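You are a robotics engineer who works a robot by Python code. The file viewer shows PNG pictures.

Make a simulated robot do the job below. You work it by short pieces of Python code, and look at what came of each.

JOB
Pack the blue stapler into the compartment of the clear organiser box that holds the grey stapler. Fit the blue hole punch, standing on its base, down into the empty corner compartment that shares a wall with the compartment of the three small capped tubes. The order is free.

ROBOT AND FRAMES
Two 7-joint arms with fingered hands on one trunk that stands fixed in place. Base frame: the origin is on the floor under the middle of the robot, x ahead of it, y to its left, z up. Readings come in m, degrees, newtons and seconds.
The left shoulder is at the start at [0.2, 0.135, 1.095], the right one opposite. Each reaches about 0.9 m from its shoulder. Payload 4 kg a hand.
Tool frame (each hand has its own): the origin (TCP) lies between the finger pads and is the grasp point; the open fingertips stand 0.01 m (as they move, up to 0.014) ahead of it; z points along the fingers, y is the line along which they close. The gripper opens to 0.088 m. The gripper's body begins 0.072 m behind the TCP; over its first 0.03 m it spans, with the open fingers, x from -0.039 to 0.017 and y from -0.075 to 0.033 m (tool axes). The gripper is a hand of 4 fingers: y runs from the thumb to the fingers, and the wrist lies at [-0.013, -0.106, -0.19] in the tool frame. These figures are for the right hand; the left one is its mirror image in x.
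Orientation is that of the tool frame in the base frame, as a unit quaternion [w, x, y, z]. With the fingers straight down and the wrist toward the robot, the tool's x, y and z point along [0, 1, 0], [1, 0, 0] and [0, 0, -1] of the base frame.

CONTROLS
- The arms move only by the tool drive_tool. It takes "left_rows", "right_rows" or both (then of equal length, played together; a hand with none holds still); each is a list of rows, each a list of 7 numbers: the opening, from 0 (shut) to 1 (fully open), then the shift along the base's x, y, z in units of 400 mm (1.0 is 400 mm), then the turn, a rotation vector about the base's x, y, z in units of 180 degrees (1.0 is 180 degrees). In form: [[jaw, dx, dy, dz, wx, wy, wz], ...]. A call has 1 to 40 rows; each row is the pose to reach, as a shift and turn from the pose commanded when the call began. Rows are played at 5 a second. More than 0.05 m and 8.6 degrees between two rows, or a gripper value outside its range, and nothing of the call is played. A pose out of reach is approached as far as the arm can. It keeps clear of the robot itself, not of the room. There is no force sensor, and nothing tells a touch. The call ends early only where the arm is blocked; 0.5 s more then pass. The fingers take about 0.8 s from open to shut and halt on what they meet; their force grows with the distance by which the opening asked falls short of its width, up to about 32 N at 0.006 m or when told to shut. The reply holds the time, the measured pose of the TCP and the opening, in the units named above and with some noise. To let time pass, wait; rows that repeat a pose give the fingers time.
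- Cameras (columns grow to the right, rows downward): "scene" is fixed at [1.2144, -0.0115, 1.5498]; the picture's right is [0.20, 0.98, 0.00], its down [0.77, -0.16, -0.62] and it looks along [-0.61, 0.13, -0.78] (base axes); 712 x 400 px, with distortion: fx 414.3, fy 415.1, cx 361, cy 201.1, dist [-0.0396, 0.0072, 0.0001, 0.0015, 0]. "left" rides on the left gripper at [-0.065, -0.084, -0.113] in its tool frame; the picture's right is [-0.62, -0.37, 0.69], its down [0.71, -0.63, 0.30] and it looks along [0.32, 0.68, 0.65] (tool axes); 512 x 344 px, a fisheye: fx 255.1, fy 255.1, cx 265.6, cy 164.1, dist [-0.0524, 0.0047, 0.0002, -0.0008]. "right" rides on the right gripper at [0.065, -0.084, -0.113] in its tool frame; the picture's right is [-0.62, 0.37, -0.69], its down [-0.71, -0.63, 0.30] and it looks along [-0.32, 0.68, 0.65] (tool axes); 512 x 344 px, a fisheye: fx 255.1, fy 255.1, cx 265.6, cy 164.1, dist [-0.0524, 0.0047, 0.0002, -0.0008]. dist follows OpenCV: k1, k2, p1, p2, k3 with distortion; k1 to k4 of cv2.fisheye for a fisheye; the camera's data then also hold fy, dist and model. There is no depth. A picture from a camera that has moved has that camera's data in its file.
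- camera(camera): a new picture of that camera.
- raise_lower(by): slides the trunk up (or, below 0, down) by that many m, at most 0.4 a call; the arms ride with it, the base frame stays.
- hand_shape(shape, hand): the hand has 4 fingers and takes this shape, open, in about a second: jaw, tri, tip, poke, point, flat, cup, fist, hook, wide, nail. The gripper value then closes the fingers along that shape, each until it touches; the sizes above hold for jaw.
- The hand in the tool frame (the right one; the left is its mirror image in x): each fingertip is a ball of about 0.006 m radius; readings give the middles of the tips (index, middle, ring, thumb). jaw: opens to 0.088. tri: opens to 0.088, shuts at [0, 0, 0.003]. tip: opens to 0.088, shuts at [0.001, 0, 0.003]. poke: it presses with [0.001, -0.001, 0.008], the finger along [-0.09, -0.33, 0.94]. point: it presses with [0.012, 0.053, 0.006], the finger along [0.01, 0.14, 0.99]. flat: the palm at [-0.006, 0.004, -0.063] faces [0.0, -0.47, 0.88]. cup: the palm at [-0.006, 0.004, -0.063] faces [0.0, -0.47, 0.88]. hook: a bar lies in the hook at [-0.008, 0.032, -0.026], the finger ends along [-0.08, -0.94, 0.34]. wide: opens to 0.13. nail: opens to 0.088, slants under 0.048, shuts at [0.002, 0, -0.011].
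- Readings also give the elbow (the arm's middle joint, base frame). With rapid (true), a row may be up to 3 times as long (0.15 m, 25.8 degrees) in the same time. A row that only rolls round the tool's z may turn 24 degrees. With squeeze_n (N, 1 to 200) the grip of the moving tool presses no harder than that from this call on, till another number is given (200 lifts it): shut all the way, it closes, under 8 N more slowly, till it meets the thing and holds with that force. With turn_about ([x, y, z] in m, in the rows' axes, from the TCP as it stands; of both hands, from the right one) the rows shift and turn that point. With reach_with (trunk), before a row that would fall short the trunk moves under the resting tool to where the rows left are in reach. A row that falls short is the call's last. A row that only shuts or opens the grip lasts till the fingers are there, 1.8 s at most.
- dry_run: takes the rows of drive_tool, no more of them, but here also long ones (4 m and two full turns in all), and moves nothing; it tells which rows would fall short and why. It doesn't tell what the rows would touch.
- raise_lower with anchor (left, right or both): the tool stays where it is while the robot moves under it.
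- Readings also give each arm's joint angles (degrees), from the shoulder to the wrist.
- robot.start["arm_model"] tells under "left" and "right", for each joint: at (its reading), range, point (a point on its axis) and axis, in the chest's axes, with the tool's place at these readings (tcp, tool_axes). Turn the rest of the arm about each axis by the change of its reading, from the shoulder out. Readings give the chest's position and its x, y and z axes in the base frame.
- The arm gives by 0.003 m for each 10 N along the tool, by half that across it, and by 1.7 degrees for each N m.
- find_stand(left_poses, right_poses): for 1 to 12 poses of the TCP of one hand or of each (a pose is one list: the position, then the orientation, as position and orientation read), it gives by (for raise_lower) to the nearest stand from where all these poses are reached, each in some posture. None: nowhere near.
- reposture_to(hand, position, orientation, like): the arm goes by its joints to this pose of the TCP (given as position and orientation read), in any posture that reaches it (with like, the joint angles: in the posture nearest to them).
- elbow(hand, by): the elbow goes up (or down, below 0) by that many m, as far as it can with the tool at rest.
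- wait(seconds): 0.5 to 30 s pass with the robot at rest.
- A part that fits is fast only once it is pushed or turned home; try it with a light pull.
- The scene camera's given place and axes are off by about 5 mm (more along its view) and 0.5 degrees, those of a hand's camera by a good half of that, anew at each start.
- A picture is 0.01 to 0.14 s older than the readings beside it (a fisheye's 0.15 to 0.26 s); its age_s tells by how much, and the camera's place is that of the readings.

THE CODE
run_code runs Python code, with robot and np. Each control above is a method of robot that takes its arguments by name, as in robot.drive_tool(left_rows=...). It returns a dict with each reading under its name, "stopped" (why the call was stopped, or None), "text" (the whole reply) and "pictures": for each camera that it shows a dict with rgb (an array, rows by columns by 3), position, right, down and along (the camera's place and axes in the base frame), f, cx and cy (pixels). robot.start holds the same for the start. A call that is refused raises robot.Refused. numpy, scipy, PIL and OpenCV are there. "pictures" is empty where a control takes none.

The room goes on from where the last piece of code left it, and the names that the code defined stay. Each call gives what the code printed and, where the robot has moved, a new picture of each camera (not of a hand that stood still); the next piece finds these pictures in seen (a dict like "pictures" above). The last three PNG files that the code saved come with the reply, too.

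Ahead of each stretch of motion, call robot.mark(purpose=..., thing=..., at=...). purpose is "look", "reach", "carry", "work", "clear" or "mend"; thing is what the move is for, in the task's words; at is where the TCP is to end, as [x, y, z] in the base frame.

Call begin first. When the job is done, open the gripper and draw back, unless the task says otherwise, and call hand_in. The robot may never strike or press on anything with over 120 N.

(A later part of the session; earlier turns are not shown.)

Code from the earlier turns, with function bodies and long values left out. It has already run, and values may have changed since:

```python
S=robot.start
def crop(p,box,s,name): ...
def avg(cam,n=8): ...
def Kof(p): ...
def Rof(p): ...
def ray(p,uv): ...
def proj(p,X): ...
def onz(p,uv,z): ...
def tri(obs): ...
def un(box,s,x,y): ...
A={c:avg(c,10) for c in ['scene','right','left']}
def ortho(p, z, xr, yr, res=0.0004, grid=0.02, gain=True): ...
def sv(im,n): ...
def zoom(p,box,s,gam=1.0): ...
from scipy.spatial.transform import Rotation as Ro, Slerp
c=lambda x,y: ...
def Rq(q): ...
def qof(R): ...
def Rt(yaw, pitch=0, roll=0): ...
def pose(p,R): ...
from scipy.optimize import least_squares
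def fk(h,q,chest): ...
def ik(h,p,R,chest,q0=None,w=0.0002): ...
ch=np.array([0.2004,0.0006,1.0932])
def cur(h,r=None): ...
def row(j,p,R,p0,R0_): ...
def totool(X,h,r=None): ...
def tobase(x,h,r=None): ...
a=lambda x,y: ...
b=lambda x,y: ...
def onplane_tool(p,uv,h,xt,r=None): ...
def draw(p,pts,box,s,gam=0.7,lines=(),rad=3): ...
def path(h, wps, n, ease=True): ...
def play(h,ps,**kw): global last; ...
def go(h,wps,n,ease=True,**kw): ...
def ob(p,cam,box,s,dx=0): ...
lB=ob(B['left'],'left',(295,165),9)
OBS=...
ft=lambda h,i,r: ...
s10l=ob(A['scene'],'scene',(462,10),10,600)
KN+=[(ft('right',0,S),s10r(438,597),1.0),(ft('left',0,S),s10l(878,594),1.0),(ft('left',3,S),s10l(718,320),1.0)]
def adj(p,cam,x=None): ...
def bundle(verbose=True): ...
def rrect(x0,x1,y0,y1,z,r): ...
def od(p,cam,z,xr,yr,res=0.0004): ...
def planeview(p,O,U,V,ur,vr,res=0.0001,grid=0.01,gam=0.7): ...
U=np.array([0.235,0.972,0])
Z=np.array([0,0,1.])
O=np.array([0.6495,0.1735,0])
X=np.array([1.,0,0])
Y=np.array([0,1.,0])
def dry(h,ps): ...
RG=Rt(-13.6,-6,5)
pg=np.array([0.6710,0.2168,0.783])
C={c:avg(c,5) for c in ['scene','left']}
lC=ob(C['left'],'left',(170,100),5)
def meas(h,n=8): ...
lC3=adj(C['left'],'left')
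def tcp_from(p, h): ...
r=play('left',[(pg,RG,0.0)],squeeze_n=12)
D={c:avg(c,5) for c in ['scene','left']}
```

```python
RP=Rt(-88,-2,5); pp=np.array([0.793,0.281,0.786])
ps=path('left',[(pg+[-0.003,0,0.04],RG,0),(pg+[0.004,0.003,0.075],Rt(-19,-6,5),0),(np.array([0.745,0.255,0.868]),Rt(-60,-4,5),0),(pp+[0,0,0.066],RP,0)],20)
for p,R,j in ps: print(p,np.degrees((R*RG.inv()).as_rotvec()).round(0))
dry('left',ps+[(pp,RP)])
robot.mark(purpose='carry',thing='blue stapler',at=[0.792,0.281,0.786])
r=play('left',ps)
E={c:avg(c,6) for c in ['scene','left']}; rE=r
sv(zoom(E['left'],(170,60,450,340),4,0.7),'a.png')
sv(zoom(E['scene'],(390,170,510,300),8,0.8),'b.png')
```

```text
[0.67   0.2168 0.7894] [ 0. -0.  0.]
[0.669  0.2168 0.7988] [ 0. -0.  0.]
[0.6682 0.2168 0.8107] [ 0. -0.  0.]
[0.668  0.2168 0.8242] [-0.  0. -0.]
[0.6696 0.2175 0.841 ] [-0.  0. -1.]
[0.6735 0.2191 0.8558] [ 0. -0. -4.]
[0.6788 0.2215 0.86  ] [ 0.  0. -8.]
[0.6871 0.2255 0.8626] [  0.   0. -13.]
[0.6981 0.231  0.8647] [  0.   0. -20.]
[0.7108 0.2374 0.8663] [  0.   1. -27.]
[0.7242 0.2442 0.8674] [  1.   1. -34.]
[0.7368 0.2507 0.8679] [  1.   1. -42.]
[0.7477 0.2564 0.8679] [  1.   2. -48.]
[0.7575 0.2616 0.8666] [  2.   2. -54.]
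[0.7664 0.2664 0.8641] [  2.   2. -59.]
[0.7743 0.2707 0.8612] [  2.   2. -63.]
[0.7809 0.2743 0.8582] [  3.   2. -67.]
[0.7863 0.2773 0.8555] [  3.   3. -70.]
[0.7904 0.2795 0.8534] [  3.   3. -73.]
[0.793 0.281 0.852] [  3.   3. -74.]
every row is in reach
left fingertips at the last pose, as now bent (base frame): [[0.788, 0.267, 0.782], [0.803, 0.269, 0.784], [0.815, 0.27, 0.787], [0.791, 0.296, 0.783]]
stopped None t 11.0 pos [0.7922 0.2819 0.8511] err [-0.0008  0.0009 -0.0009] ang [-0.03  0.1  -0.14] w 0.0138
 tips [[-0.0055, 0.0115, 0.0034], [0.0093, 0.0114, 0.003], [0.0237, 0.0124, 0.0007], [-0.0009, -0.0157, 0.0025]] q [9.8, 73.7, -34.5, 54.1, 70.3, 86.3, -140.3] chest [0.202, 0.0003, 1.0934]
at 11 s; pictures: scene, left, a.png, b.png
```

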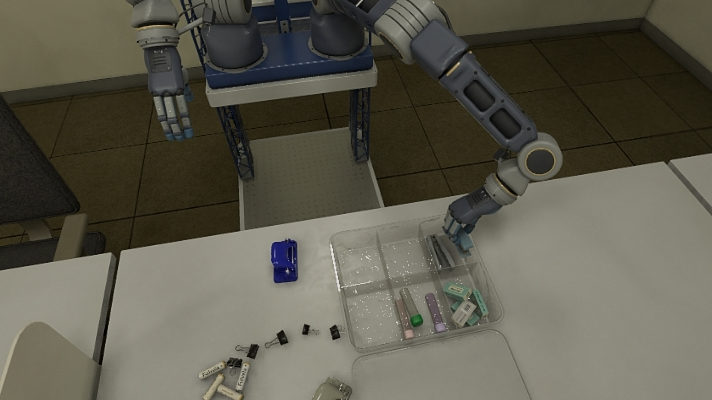

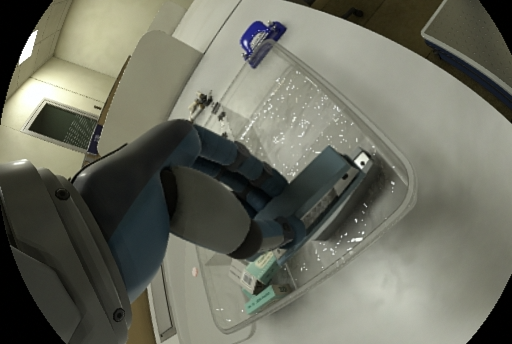

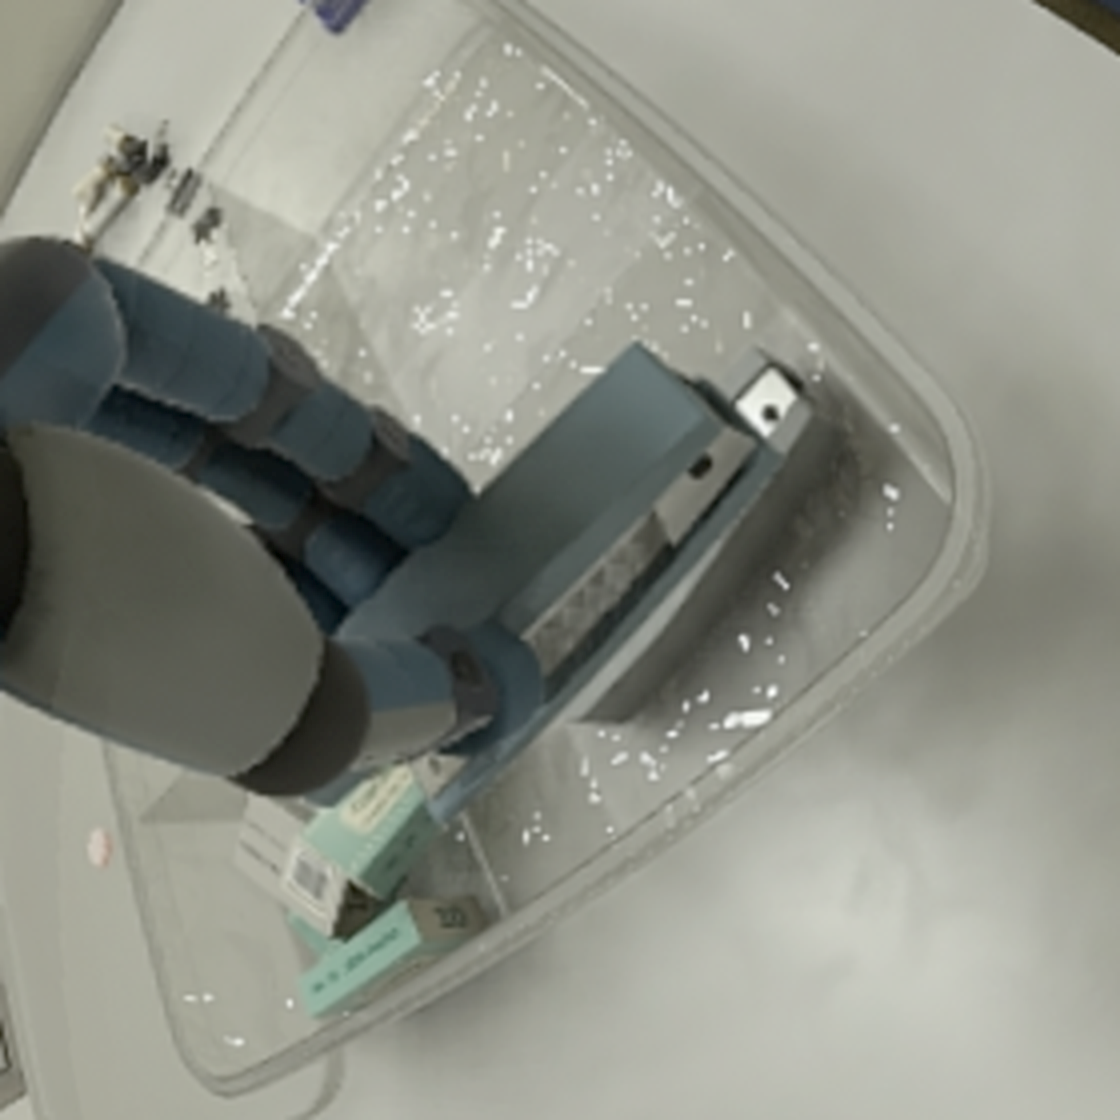

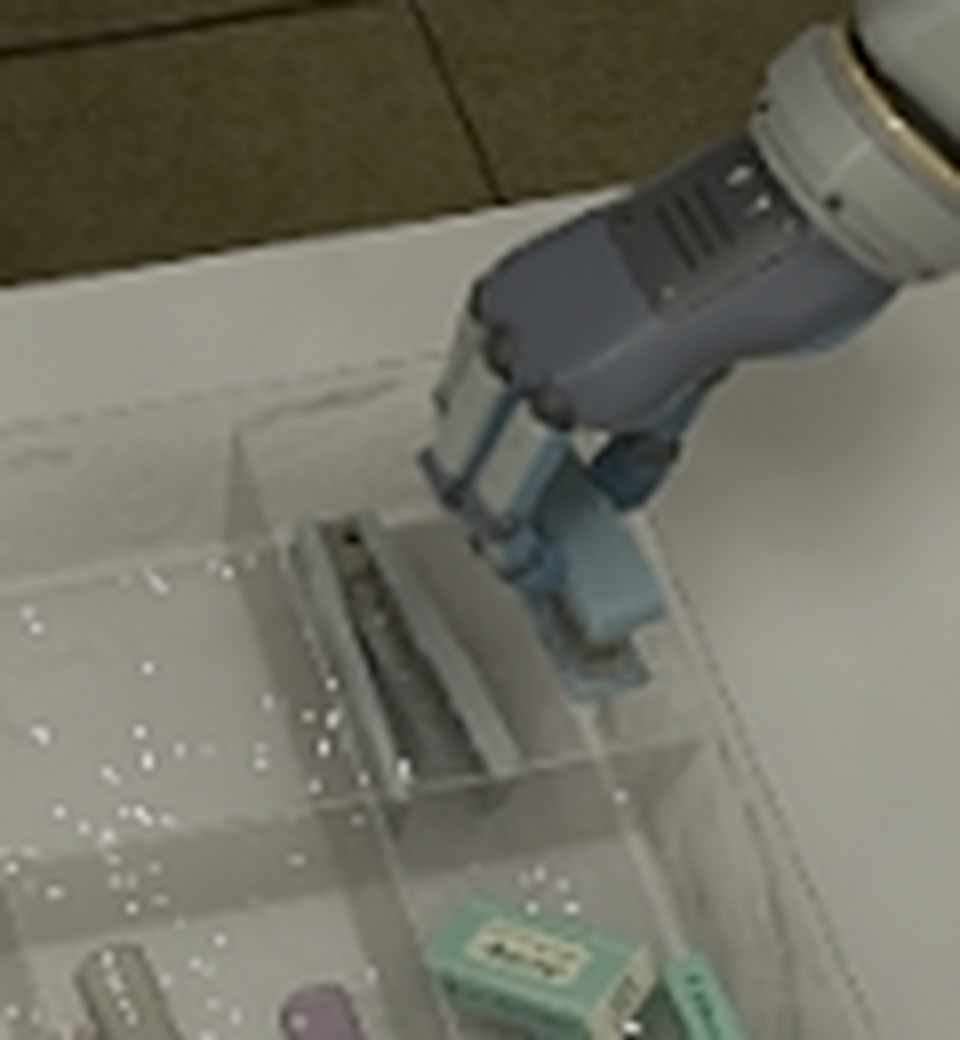

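```python
lE=ob(E['left'],'left',(170,60),4); sE=ob(E['scene'],'scene',(390,170),8)
OBS['greypin'].append(lE(770,412)); OBS['spot'].append(lE(98,848)); OBS['div2far'].append(lE(138,822)); OBS['clip2'].append(lE(220,300))
PT=bundle(False)
for k in ['greypin','spot','div2far']: print(k,PT[k],[np.round(proj(adj(p,c),PT[k])-uv,1) for p,c,uv in OBS[k]])
# stapler model from view C (same camera, near) -> pose now
Us=np.array([0.235,0.972,0]); Ts=np.array([0.972,-0.235,0])
M={k:PT[k] for k in PT if k.startswith('st_')}
M['st_bot_front_near']=M['st_bot_rear_near']+0.0905*Us
M['st_bot_front_far']=M['st_bot_front_near']+0.0195*Ts
M['st_bot_rear_far']=M['st_bot_rear_near']+0.0195*Ts
for k in M: print(k,M[k])
o=[('st_top_rear_far',lE(637,343)),('st_top_rear_near',lE(710,408)),('st_bot_rear_near',lE(786,455)),('st_pin',lE(701,465)),('st_bot_front_near',lE(442,826)),
   ('st_bot_front_near',sE(648,682)),('st_bot_front_far',sE(575,700)),('st_top_front_near',sE(664,598)),('st_top_front_far',sE(592,618))]
pE,RE=cur('left',rE); dR=RE*RG.inv(); c0=np.array([0.6697,0.2168,0.783])
def stp(v,X): return (Ro.from_rotvec(v[3:])*dR).apply(np.array(X)-c0)+pE+v[:3]
f=lambda v:np.concatenate([proj(adj(p,c),stp(v,M[k]))-uv for k,(p,c,uv) in o])
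rr=least_squares(f,np.zeros(6)); v=rr.x; print(v[:3],np.degrees(v[3:]),rr.fun.round(1))
for k in M: print(k,stp(v,M[k]))
Rs=Ro.from_rotvec(v[3:])*dR; print('U',Rs.apply(Us),'up',Rs.apply(Z))
print('cam pos',E['left']['position'],tobase([-0.065,-0.084,-0.113],'left'))
lE3=adj(E['left'],'left')
sv(np.hstack([planeview(lE3,[0,0,z],-Y,X,(-0.335,-0.215),(0.705,0.865),0.0002) for z in (0.811,0.777,0.757)]),'a.png')
```

```text
scene [ 3.9654 -1.2365 -4.1565] [0.2891 0.0354 0.6094]
left [-4.514   2.1216 -4.9904] [0.0628 0.1112 0.0506]
right [ 0.5217  1.2163 -4.1022] [-0.6211  0.0814 -0.0534]
greypin [0.751  0.2549 0.7782] [array([ 0.1, -0.1]), array([-0.5, -0. ]), array([0.4, 0.4]), array([-0.3, -0.1])]
spot [1.0946 0.1695 0.7609] [array([-0.5,  0.2]), array([ 0.7, -0.6]), array([0.2, 0.1]), array([-0.5,  0.5])]
div2far [0.9669 0.2261 0.8114] [array([0.7, 0.1]), array([0.2, 0.4]), array([-0.3, -0.7]), array([-0. ,  0.3])]
st_top_rear_far [0.6666 0.1712 0.778 ]
st_top_rear_near [0.6492 0.1758 0.7761]
st_top_front_far [0.6884 0.2543 0.7907]
st_top_front_near [0.6694 0.2597 0.7897]
st_bot_rear_near [0.649  0.1764 0.754 ]
st_bot_front_near [0.6702 0.2644 0.754 ]
st_bot_rear_far [0.6679 0.1719 0.754 ]
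st_pin [0.6519 0.1831 0.7686]
st_bot_front_far [0.6892 0.2598 0.754 ]
[-0.002   0.001   0.0007] [-1.4347 -2.0686  4.0195] [ 0.1 -1.   0.   0.7 -1.2  1.2 -0.1 -0.3  1.2  0.  -0.1 -0.   0.2  0.4 -0.5 -1.  -0.7 -1.4]
st_top_rear_far [0.7464 0.2708 0.8451]
st_top_rear_near [0.7449 0.2889 0.844 ]
st_top_front_far [0.8316 0.2774 0.8605]
st_top_front_near [0.8303 0.2972 0.8603]
st_bot_rear_near [0.7461 0.2902 0.8219]
st_bot_front_near [0.8361 0.2996 0.8249]
st_bot_rear_far [0.7481 0.2709 0.8211]
st_pin [0.7529 0.2891 0.8367]
st_bot_front_far [0.8381 0.2802 0.8241]
U [0.9942 0.1029 0.0325] up [-0.028  -0.045   0.9986]
cam pos [0.7141 0.3662 0.9548] [0.715  0.3672 0.9551]
at 11 s; pictures: a.png
```

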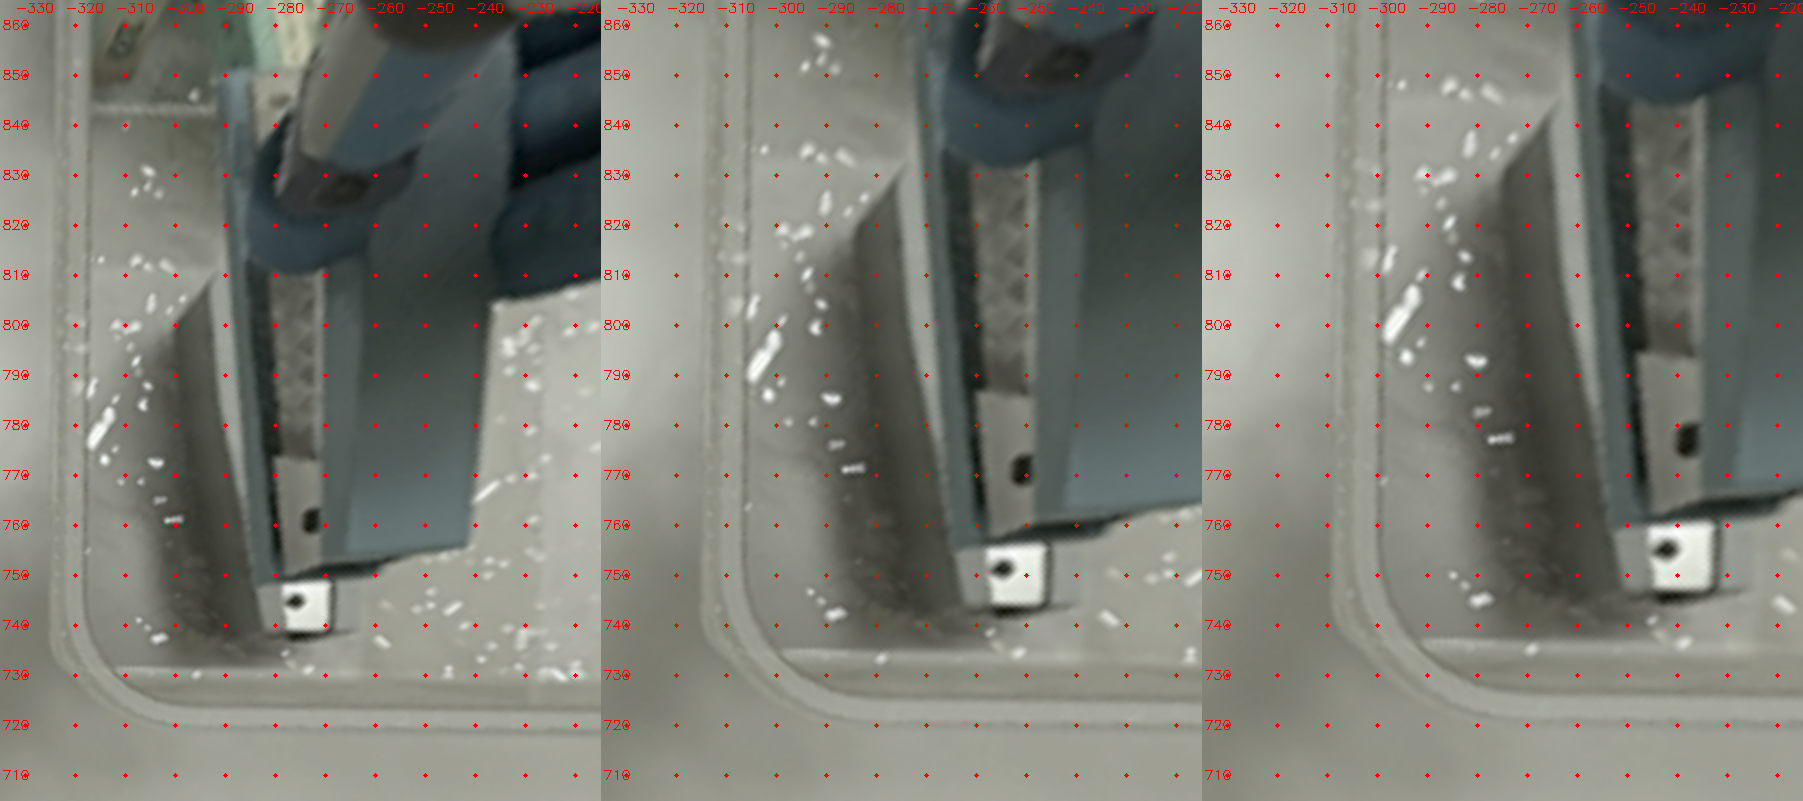

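```python
OBS['clip2']=OBS['clip2'][:3]
l4=ob(A['left'],'left',(130,90),4)
KN+=[(ft('left',3,S),l4(742,752),2.0),(ft('left',0,S),l4(502,250),2.0)]
PT=bundle(False)
for k in ['greypin','spot','div2far','div1far','st_bot_rear_near','clip']: print(k,PT[k],[np.round(proj(adj(p,c),PT[k])-uv,1) for p,c,uv in OBS[k]])
def tri2(o): return tri([(adj(p,c),uv) for p,c,uv in o])
for nm,o_ in [('mcp',[s10l(770,178),l4(480,622)]),('ip',[s10l(738,262),l4(672,702)]),('tip',[s10l(718,320),l4(742,752)])]:
    Xx,e=tri2(o_); print(nm,totool(Xx,'left',S),e)
lE3=adj(E['left'],'left')
for xt in [0,-0.003]:
  for nm,uv in [('ip',(455,690)),('prox',(405,700)),('mcp',(315,722)),('mcp back',(300,795)),('prox back',(400,762)),('ip back',(445,752))]:
    print(xt,nm,onplane_tool(lE3,lE(*uv)[2],'left',xt,rE))
rr=least_squares(f,np.zeros(6)); 
sv(np.hstack([planeview(lE3,[0,0,z],-Y,X,(-0.335,-0.215),(0.705,0.865),0.0002) for z in (0.811,0.777)]+[planeview(adj(E['scene'],'scene'),[0,0,0.811],-Y,X,(-0.335,-0.215),(0.705,0.865),0.0002)]),'a.png')
```

```text
scene [ 5.0169 -1.3503 -2.8423] [0.2711 0.1683 0.4537]
left [-2.3922  1.1449 -2.997 ] [ 0.3264 -0.1657  0.2835]
right [ 0.0379  0.6093 -3.0071] [-0.4878  0.1418  0.1729]
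greypin [0.7498 0.254  0.7749] [array([0.1, 0.4]), array([-0.7,  0.3]), array([0.4, 0.9]), array([-0.8, -0.3])]
spot [1.0951 0.1699 0.7553] [array([-0.6,  0.4]), array([ 0.5, -0.4]), array([0.2, 0.1]), array([-0.7,  0.4])]
div2far [0.9668 0.226  0.8066] [array([0.5, 0.3]), array([0.2, 0.4]), array([-0.3, -0.7]), array([-0.1,  0.3])]
div1far [0.9644 0.1294 0.8097] [array([ 0.2, -1.5]), array([ 0.3, -0.1]), array([0.5, 0.1])]
st_bot_rear_near [0.6479 0.1748 0.7532] [array([ 0.6, -0.3]), array([-0.1, -0.2]), array([ 0.1, -0.1]), array([-0.3,  0.3])]
clip [0.9144 0.0036 0.7576] [array([ 0.5, -0.1]), array([0.2, 0.1]), array([-0.5, -0.1]), array([ 0.5, -0.2])]
mcp [-0.003  -0.0358 -0.0398] [array([ 0.8, -0.6]), array([ 4. , -1.5])]
ip [-0.0018 -0.0457 -0.0143] [array([ 0., -0.]), array([ 0.1, -0. ])]
tip [ 0.001  -0.0517  0.0022] [array([ 0.6, -0.3]), array([ 2.2, -0.9])]
0 ip [ 0.     -0.0205 -0.0088]
0 prox [ 0.     -0.0239 -0.0208]
0 mcp [ 0.     -0.0296 -0.0389]
0 mcp back [ 0.     -0.0399 -0.0457]
0 prox back [ 0.     -0.0341 -0.0274]
0 ip back [ 0.     -0.0319 -0.0179]
-0.003 ip [-0.003  -0.0235 -0.0137]
-0.003 prox [-0.003  -0.0267 -0.0252]
-0.003 mcp [-0.003  -0.0321 -0.0424]
-0.003 mcp back [-0.003  -0.042  -0.0489]
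-0.003 prox back [-0.003  -0.0365 -0.0315]
-0.003 ip back [-0.003  -0.0343 -0.0224]
at 11 s; pictures: a.png
```

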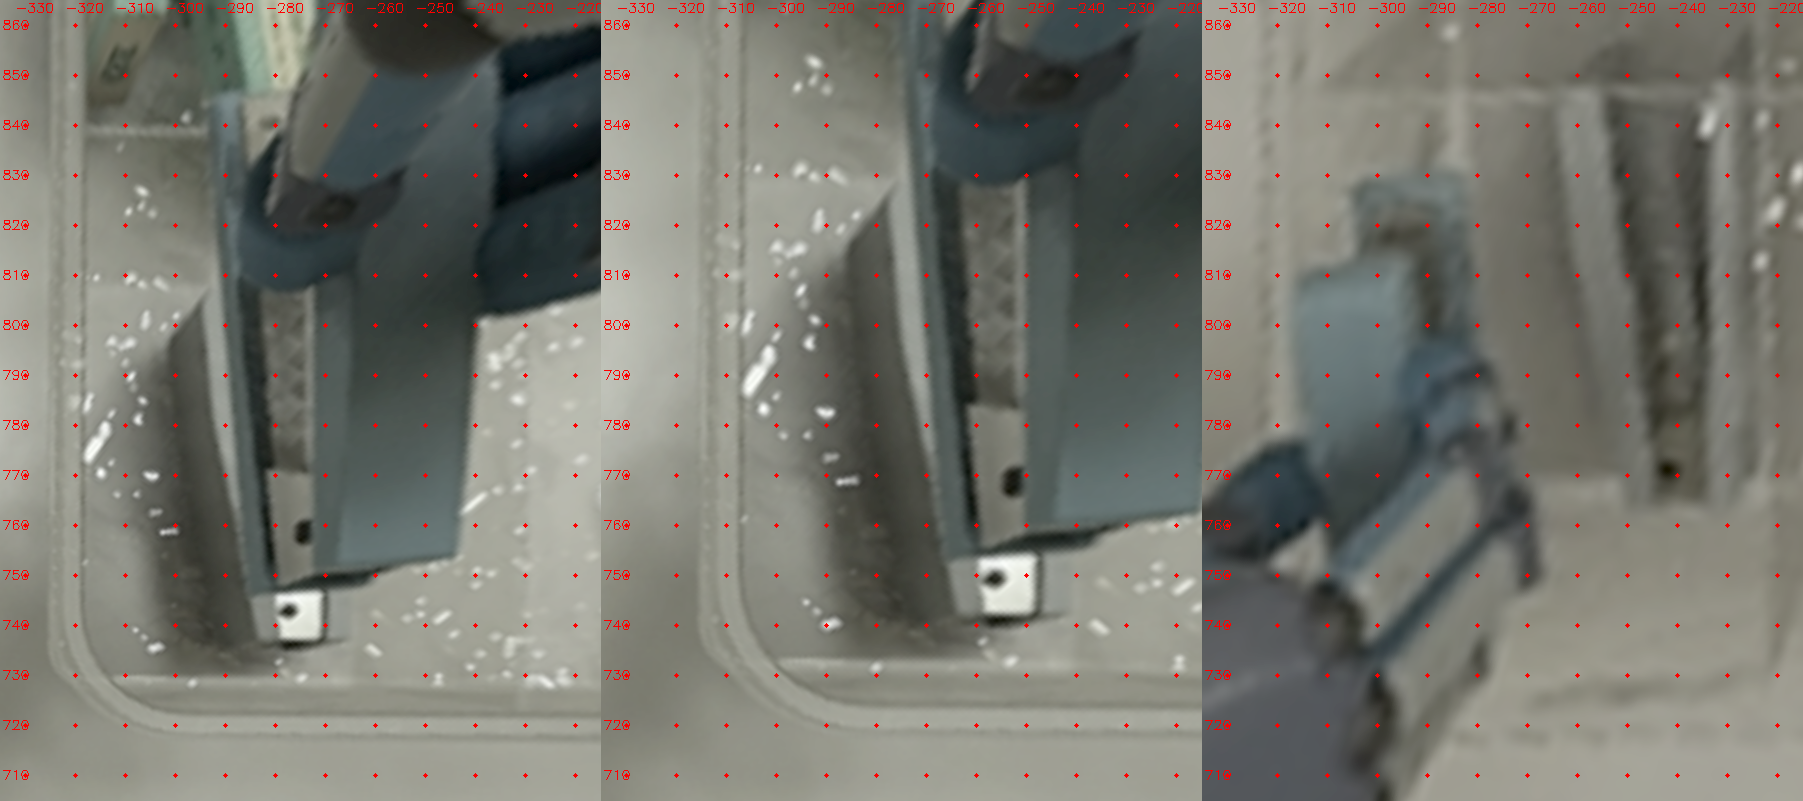

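```python
RP2=Rt(-88,2,3.5); pp=np.array([0.791,0.2803,0.787])
ps=path('left',[(pp+[0,0.0005,0.03],RP2,0),(pp,RP2,0)],9)
dry('left',ps)
r=play('left',ps)
F={c:avg(c,6) for c in ['scene','left']}; rF=r
print(F['left']['position'],tobase([-0.065,-0.084,-0.113],'left'))
sv(zoom(F['left'],(170,60,450,340),4,0.7),'a.png')
sv(zoom(F['scene'],(390,170,510,300),8,0.8),'b.png')
```

```text
every row is in reach
left fingertips at the last pose, as now bent (base frame): [[0.786, 0.268, 0.783], [0.8, 0.269, 0.784], [0.813, 0.269, 0.788], [0.79, 0.296, 0.786]]
stopped None t 13.2 pos [0.7906 0.279  0.7879] err [-0.0004 -0.0013  0.0009] ang [-0.11 -0.09 -0.11] w 0.0138
 tips [[-0.0055, 0.0115, 0.0034], [0.0093, 0.0114, 0.003], [0.0237, 0.0124, 0.0007], [-0.0009, -0.0157, 0.0025]] q [8.6, 79.8, -35.4, 51.8, 71.0, 81.3, -140.6] chest [0.2027, 0.0003, 1.0917]
[0.7159 0.3581 0.8997] [0.716  0.3569 0.8993]
at 13 s; pictures: scene, left, a.png, b.png
```

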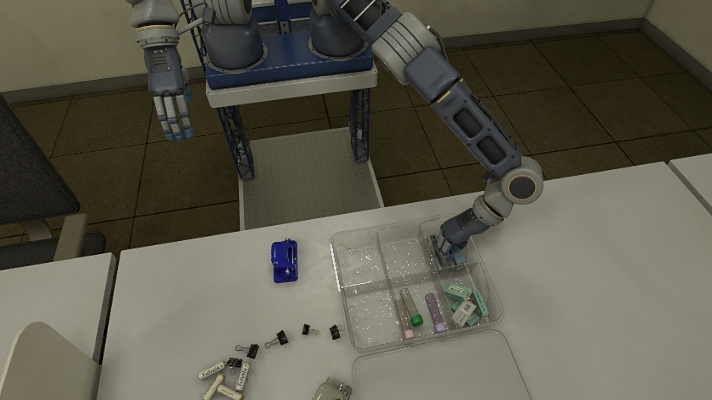

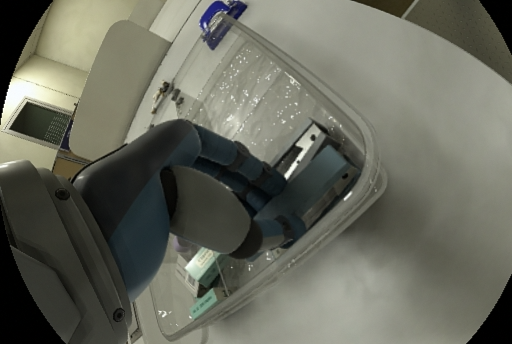

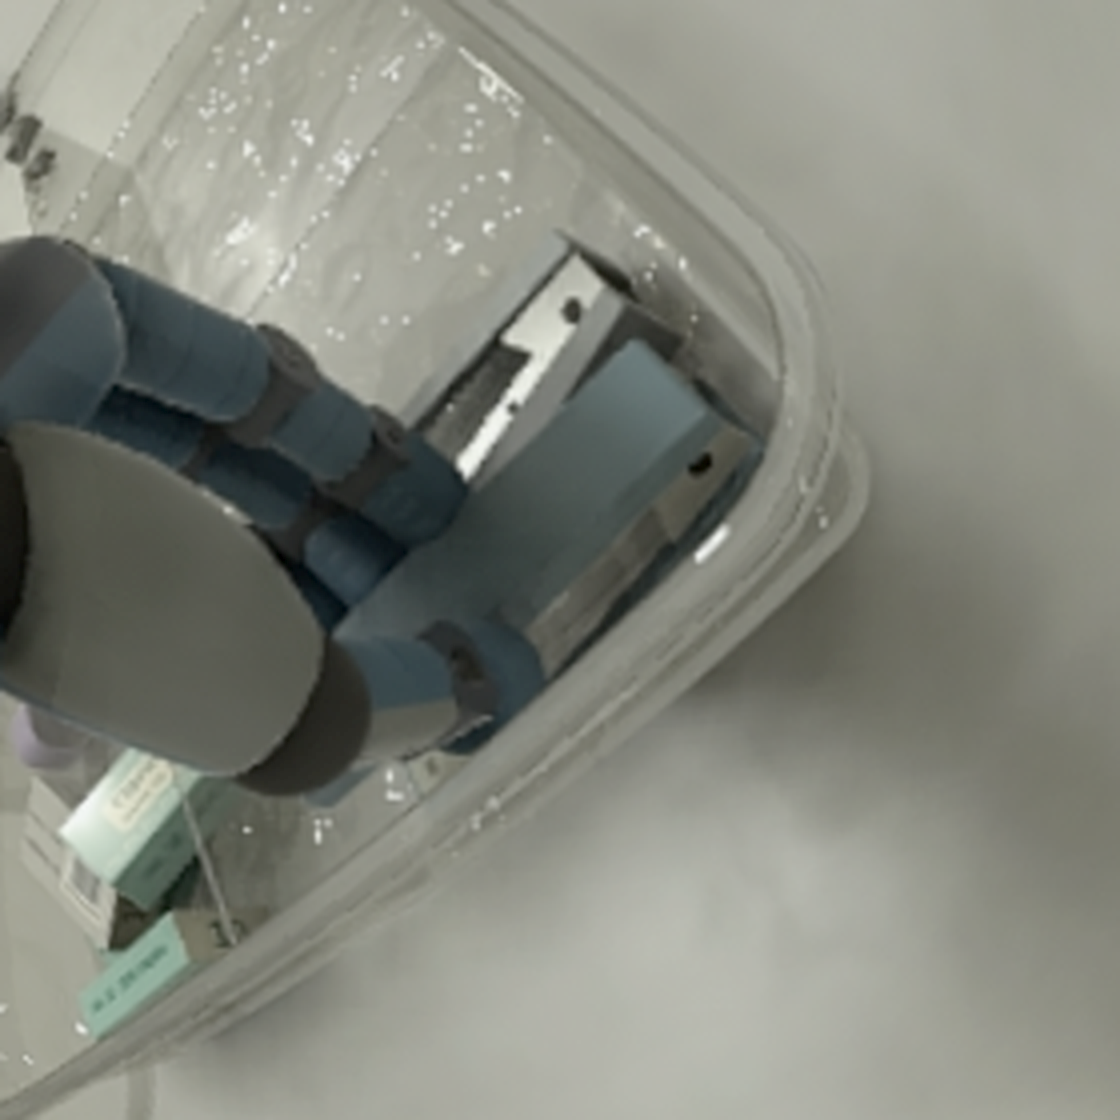

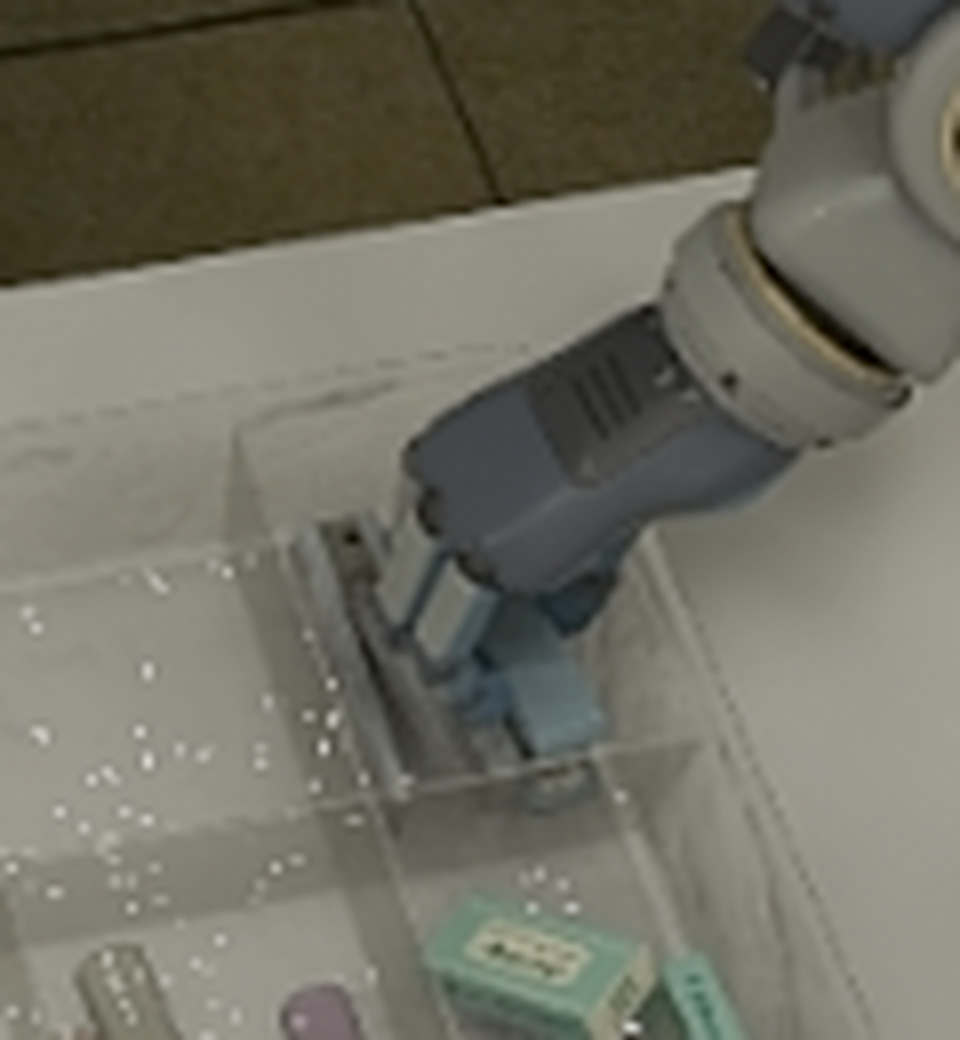

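```python
pp2=pp+[0,0,-0.002]
r=play('left',[(pp2,RP2,0.0)])
ret=np.array([0.70,0.34,0.93])
robot.mark(purpose='clear',thing='blue stapler',at=list(map(float,ret)))
r=play('left',[(pp2,RP2,0.30)])
ps=path('left',[(pp2+[0,-0.001,0.03],RP2,0.30),(pp2+[-0.006,0.002,0.07],Rt(-85,2,3),0.40),(ret,Rt(-57),1.0)],13)
dry('left',ps)
r=play('left',ps)
G={c:avg(c,8) for c in ['scene','left']}; rG=r
sv(zoom(G['left'],(200,0,480,300),4,0.7),'a.png')
sv(zoom(G['scene'],(390,170,510,300),8,0.8),'b.png')
```

```text
stopped None t 13.8 pos [0.7902 0.2793 0.7866] err [-0.0008 -0.001   0.0016] ang [-0.11 -0.09 -0.11] w 0.0138
 tips [[-0.0055, 0.0115, 0.0034], [0.0093, 0.0114, 0.003], [0.0237, 0.0124, 0.0007], [-0.0009, -0.0157, 0.0025]] q [8.8, 80.1, -35.3, 51.5, 71.0, 81.3, -140.5] chest [0.2026, 0.0003, 1.0917]
stopped None t 14.9 pos [0.7904 0.2803 0.7842] err [-0.0006  0.     -0.0008] ang [-0.11  0.02 -0.11] w 0.0271
 tips [[-0.0049, 0.0195, 0.0024], [0.0102, 0.0192, 0.0027], [0.0227, 0.0206, 0.0002], [-0.0002, -0.021, 0.0027]] q [8.8, 80.2, -35.3, 51.4, 70.9, 81.2, -140.5] chest [0.2028, 0.0003, 1.0916]
every row is in reach
left fingertips at the last pose, as now bent (base frame): [[0.705, 0.321, 0.927], [0.718, 0.329, 0.927], [0.729, 0.336, 0.93], [0.688, 0.357, 0.928]]
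stopped None t 17.9 pos [0.6999 0.3395 0.929 ] err [-0.0001 -0.0005 -0.001 ] ang [-0.03  0.11 -0.12] w 0.0879
 tips [[-0.0052, 0.0507, 0.0016], [0.009, 0.05, 0.0041], [0.0227, 0.0508, -0.0002], [-0.0012, -0.0503, 0.0012]] q [7.0, 54.7, -43.3, 87.7, 75.0, 78.2, -133.8] chest [0.202, 0.0007, 1.0927]
at 18 s; pictures: scene, left, a.png, b.png
```

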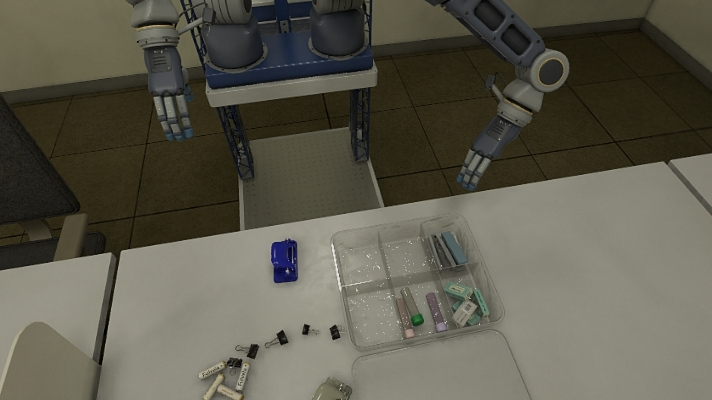

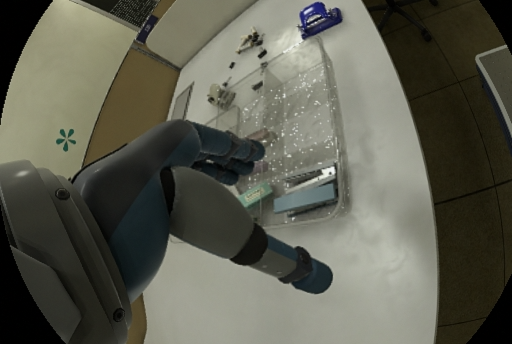

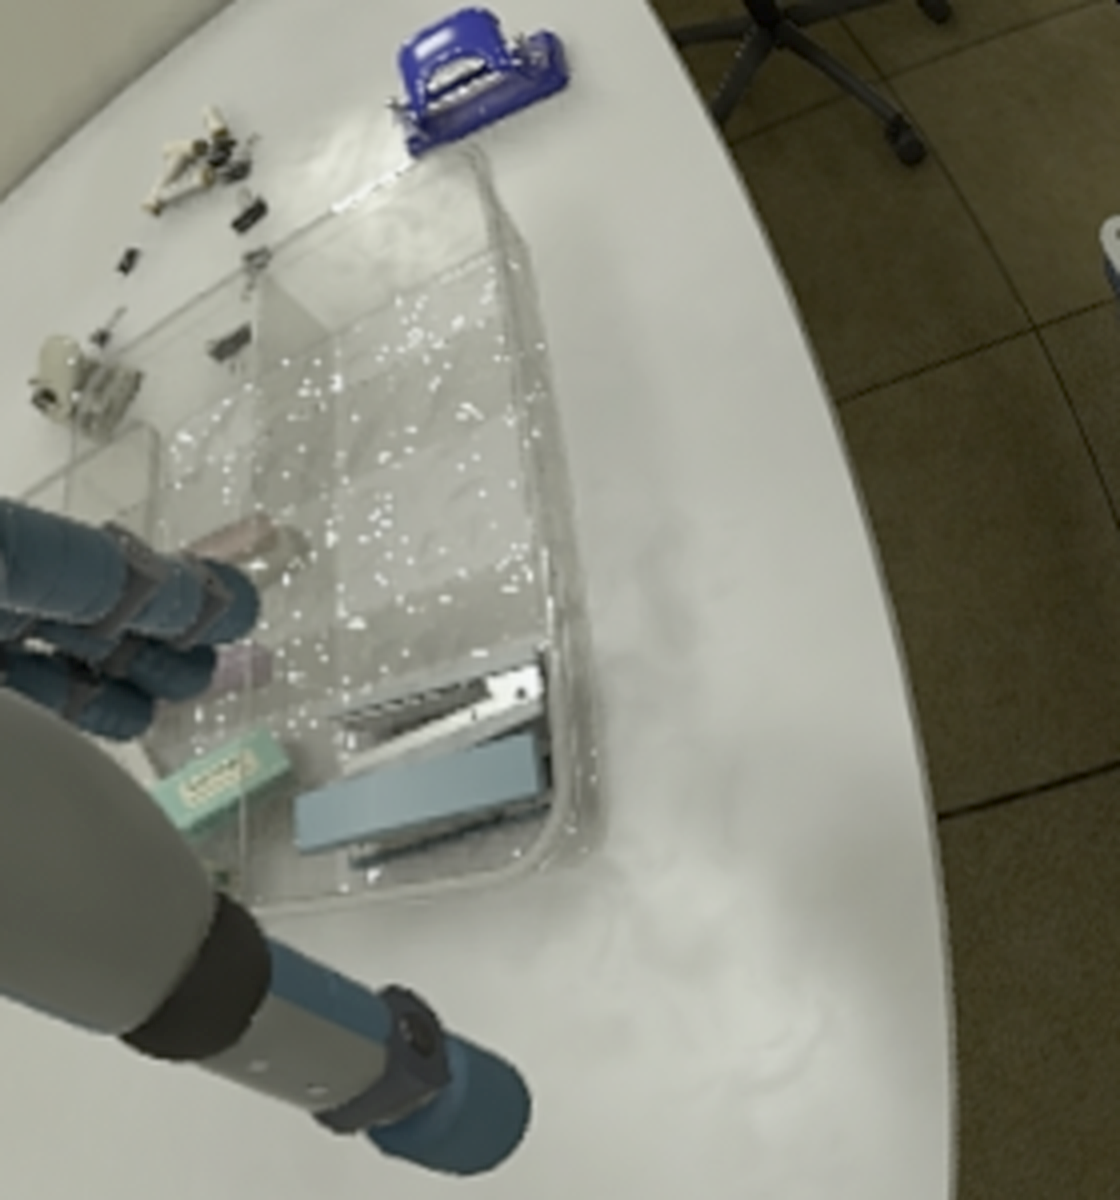

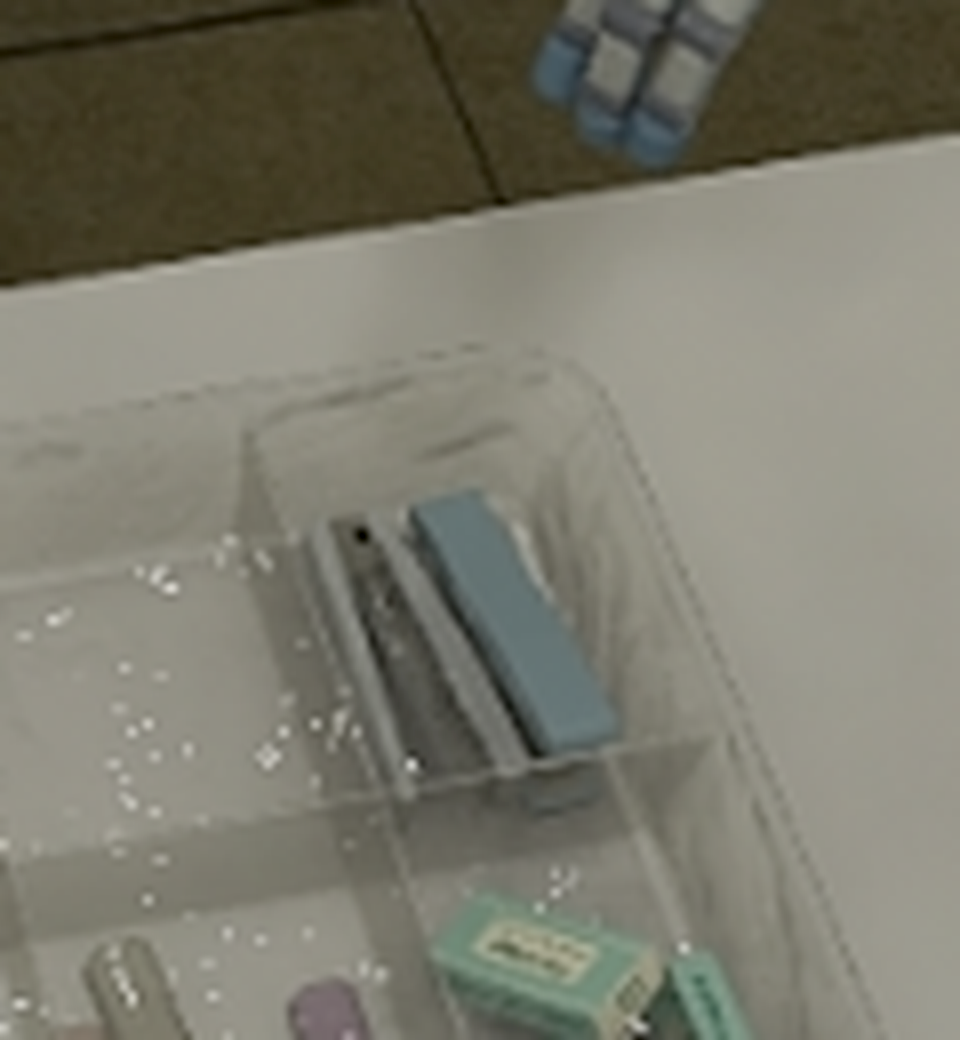

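```python
sv(np.hstack([zoom(G['left'],(292,0,348,46),16,0.55),zoom(E['left'],(235,15,291,61),16,0.55)]),'a.png')
Up=np.array([0.998,-0.06,0]); Vp=np.array([0.06,0.998,0])
ims=[]
for z in [0.76,0.78,0.797]:
    ims.append(np.hstack([planeview(adj(p,c),[0,0,z],-Y,X,(0.035,0.125),(0.675,0.80),0.00025,gam=0.55) for p,c in [(A['scene'],'scene'),(A['right'],'right'),(A['left'],'left'),(G['left'],'left'),(E['left'],'left')]]))
sv(np.vstack(ims),'b.png')
```

```text
at 18 s; pictures: a.png, b.png
```

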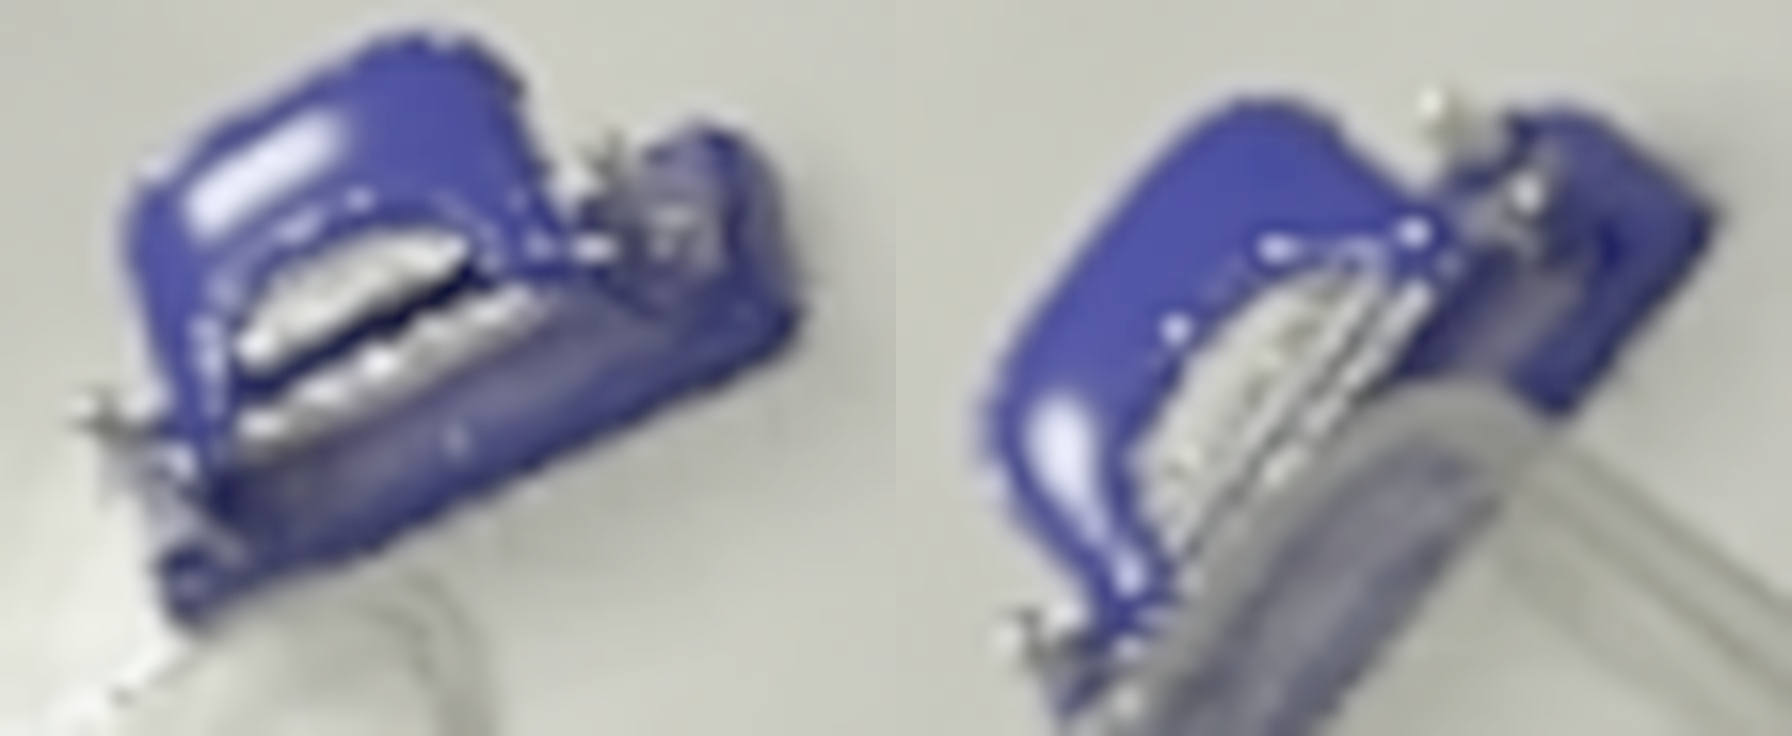

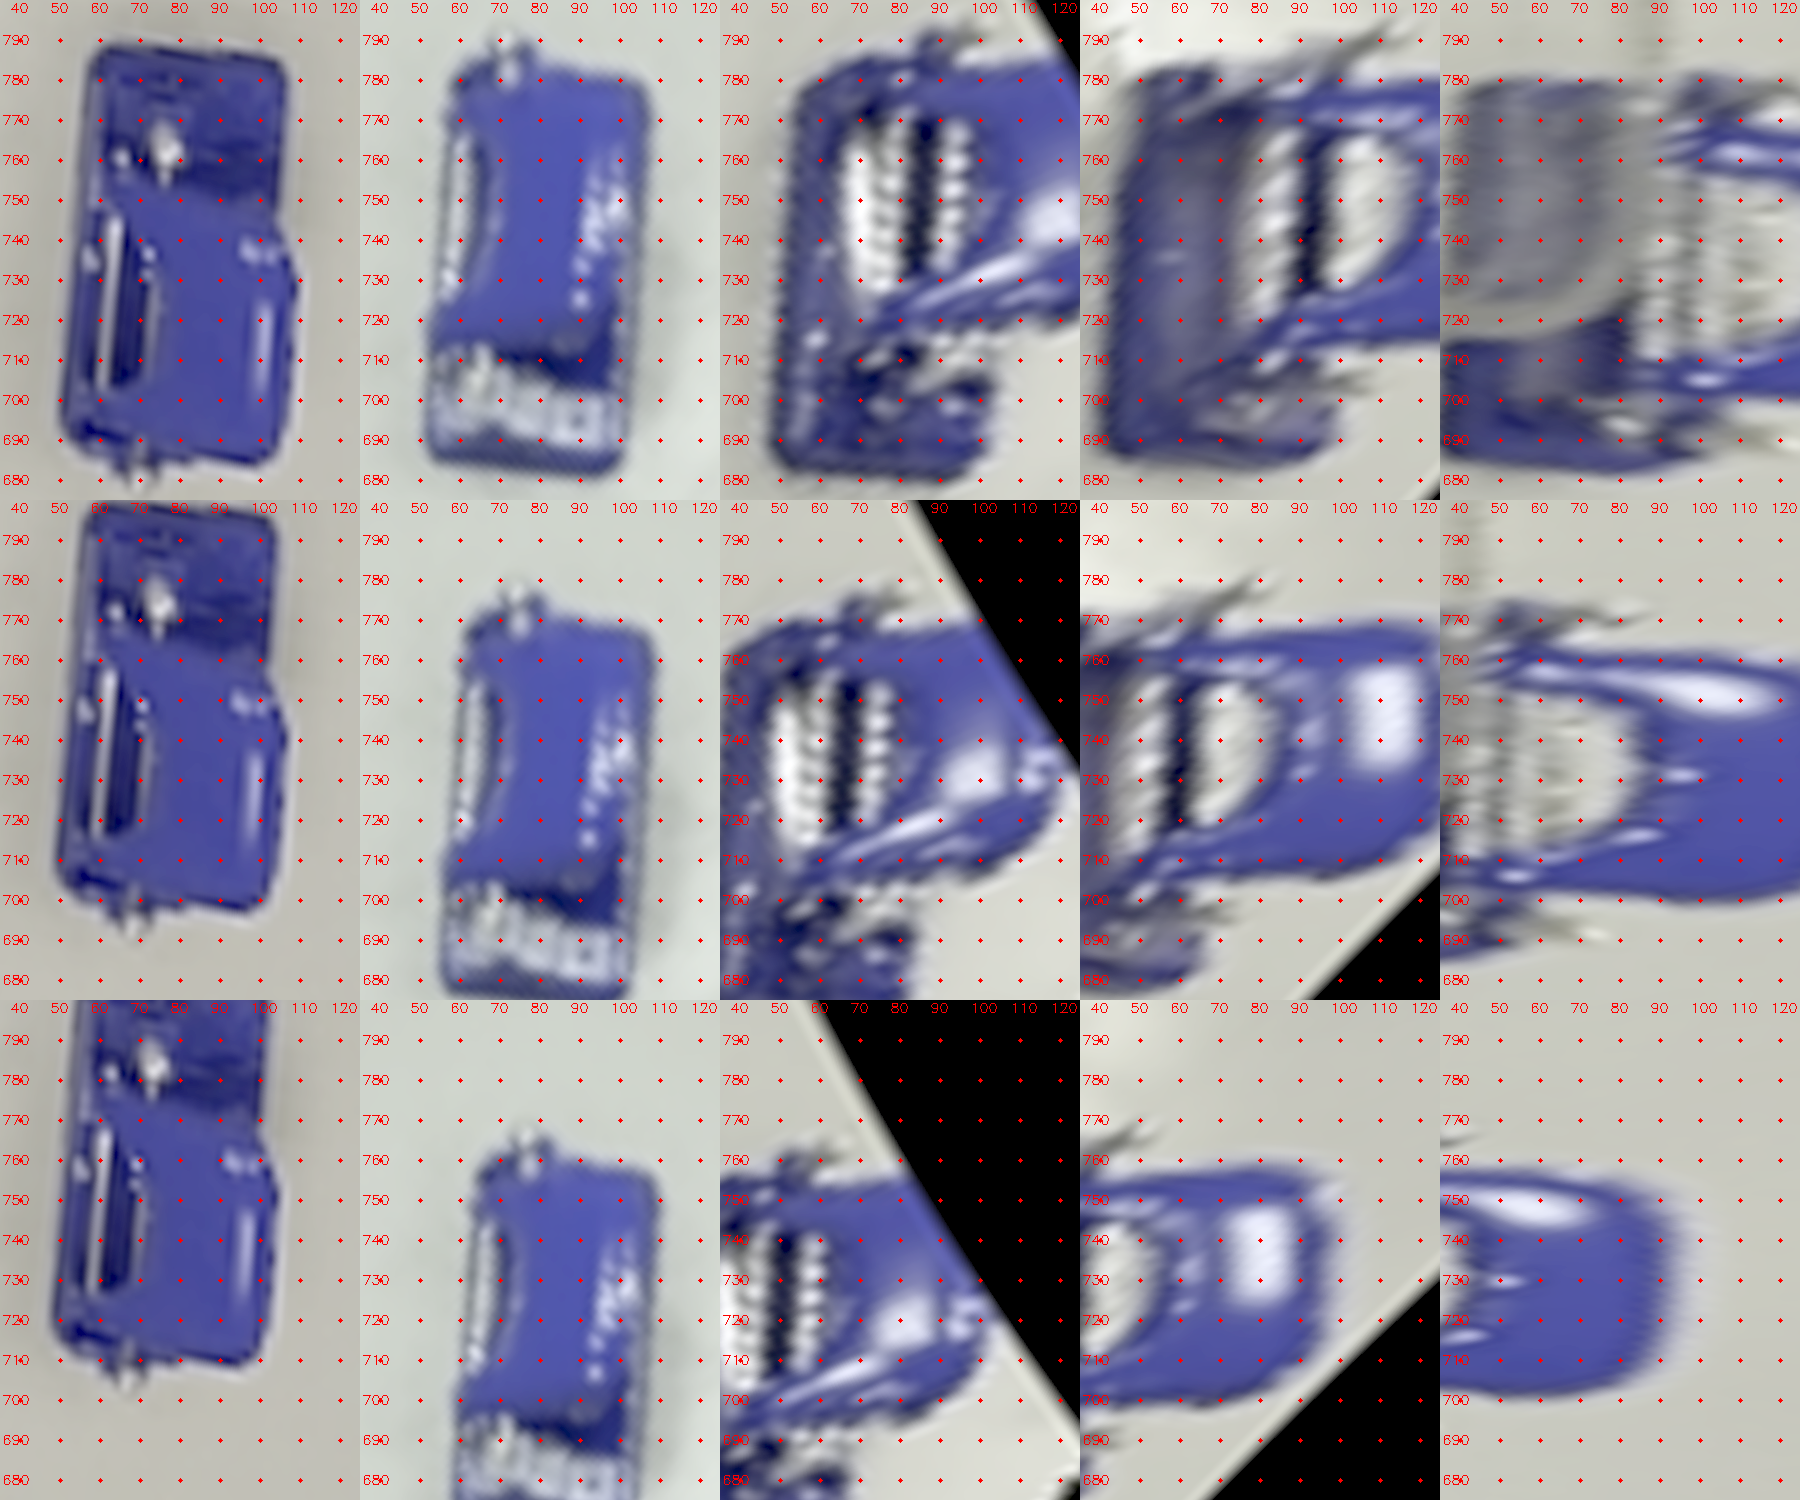

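```python
RH=Rt(-4,0,-15); print(RH.as_matrix())
ph=np.array([0.734,-0.087,0.786])
preR=ph-0.065*RH.apply([0,0,1]); print(preR)
dry('right',[(preR,RH),(ph,RH),(ph+[0,0,0.075],RH),([0.902,0.071,0.865],Rt(0,0,-15)),([0.902,0.071,0.788],Rt(0,0,-15))])
for roll in [0,-10,-15,-20]:
    q,e,ea=ik('right',np.array([0.902,0.071,0.788]),Rt(0,0,roll),ch); print(roll,q.round(),e)
```

```text
[[ 0.0674  0.9976 -0.0181]
 [ 0.9636 -0.0698 -0.2582]
 [-0.2588  0.     -0.9659]]
[ 0.7352 -0.0702  0.8488]
every row is in reach
right fingertips at the last pose, as now bent (base frame): [[0.95, 0.075, 0.787], [0.951, 0.061, 0.79], [0.951, 0.049, 0.796], [0.851, 0.071, 0.789]]
0 [  -4.   79.   32.   55.   98.  -32. -112.] 1.310817200973079e-06
-10 [  -9.   80.   30.   49.   98.  -40. -116.] 1.393809775195035e-06
-15 [ -11.   82.   30.   46.   97.  -45. -118.] 1.5111232704584049e-06
-20 [ -14.   84.   29.   42.   97.  -49. -121.] 1.7215464464245836e-06
at 18 s; pictures: scene
```

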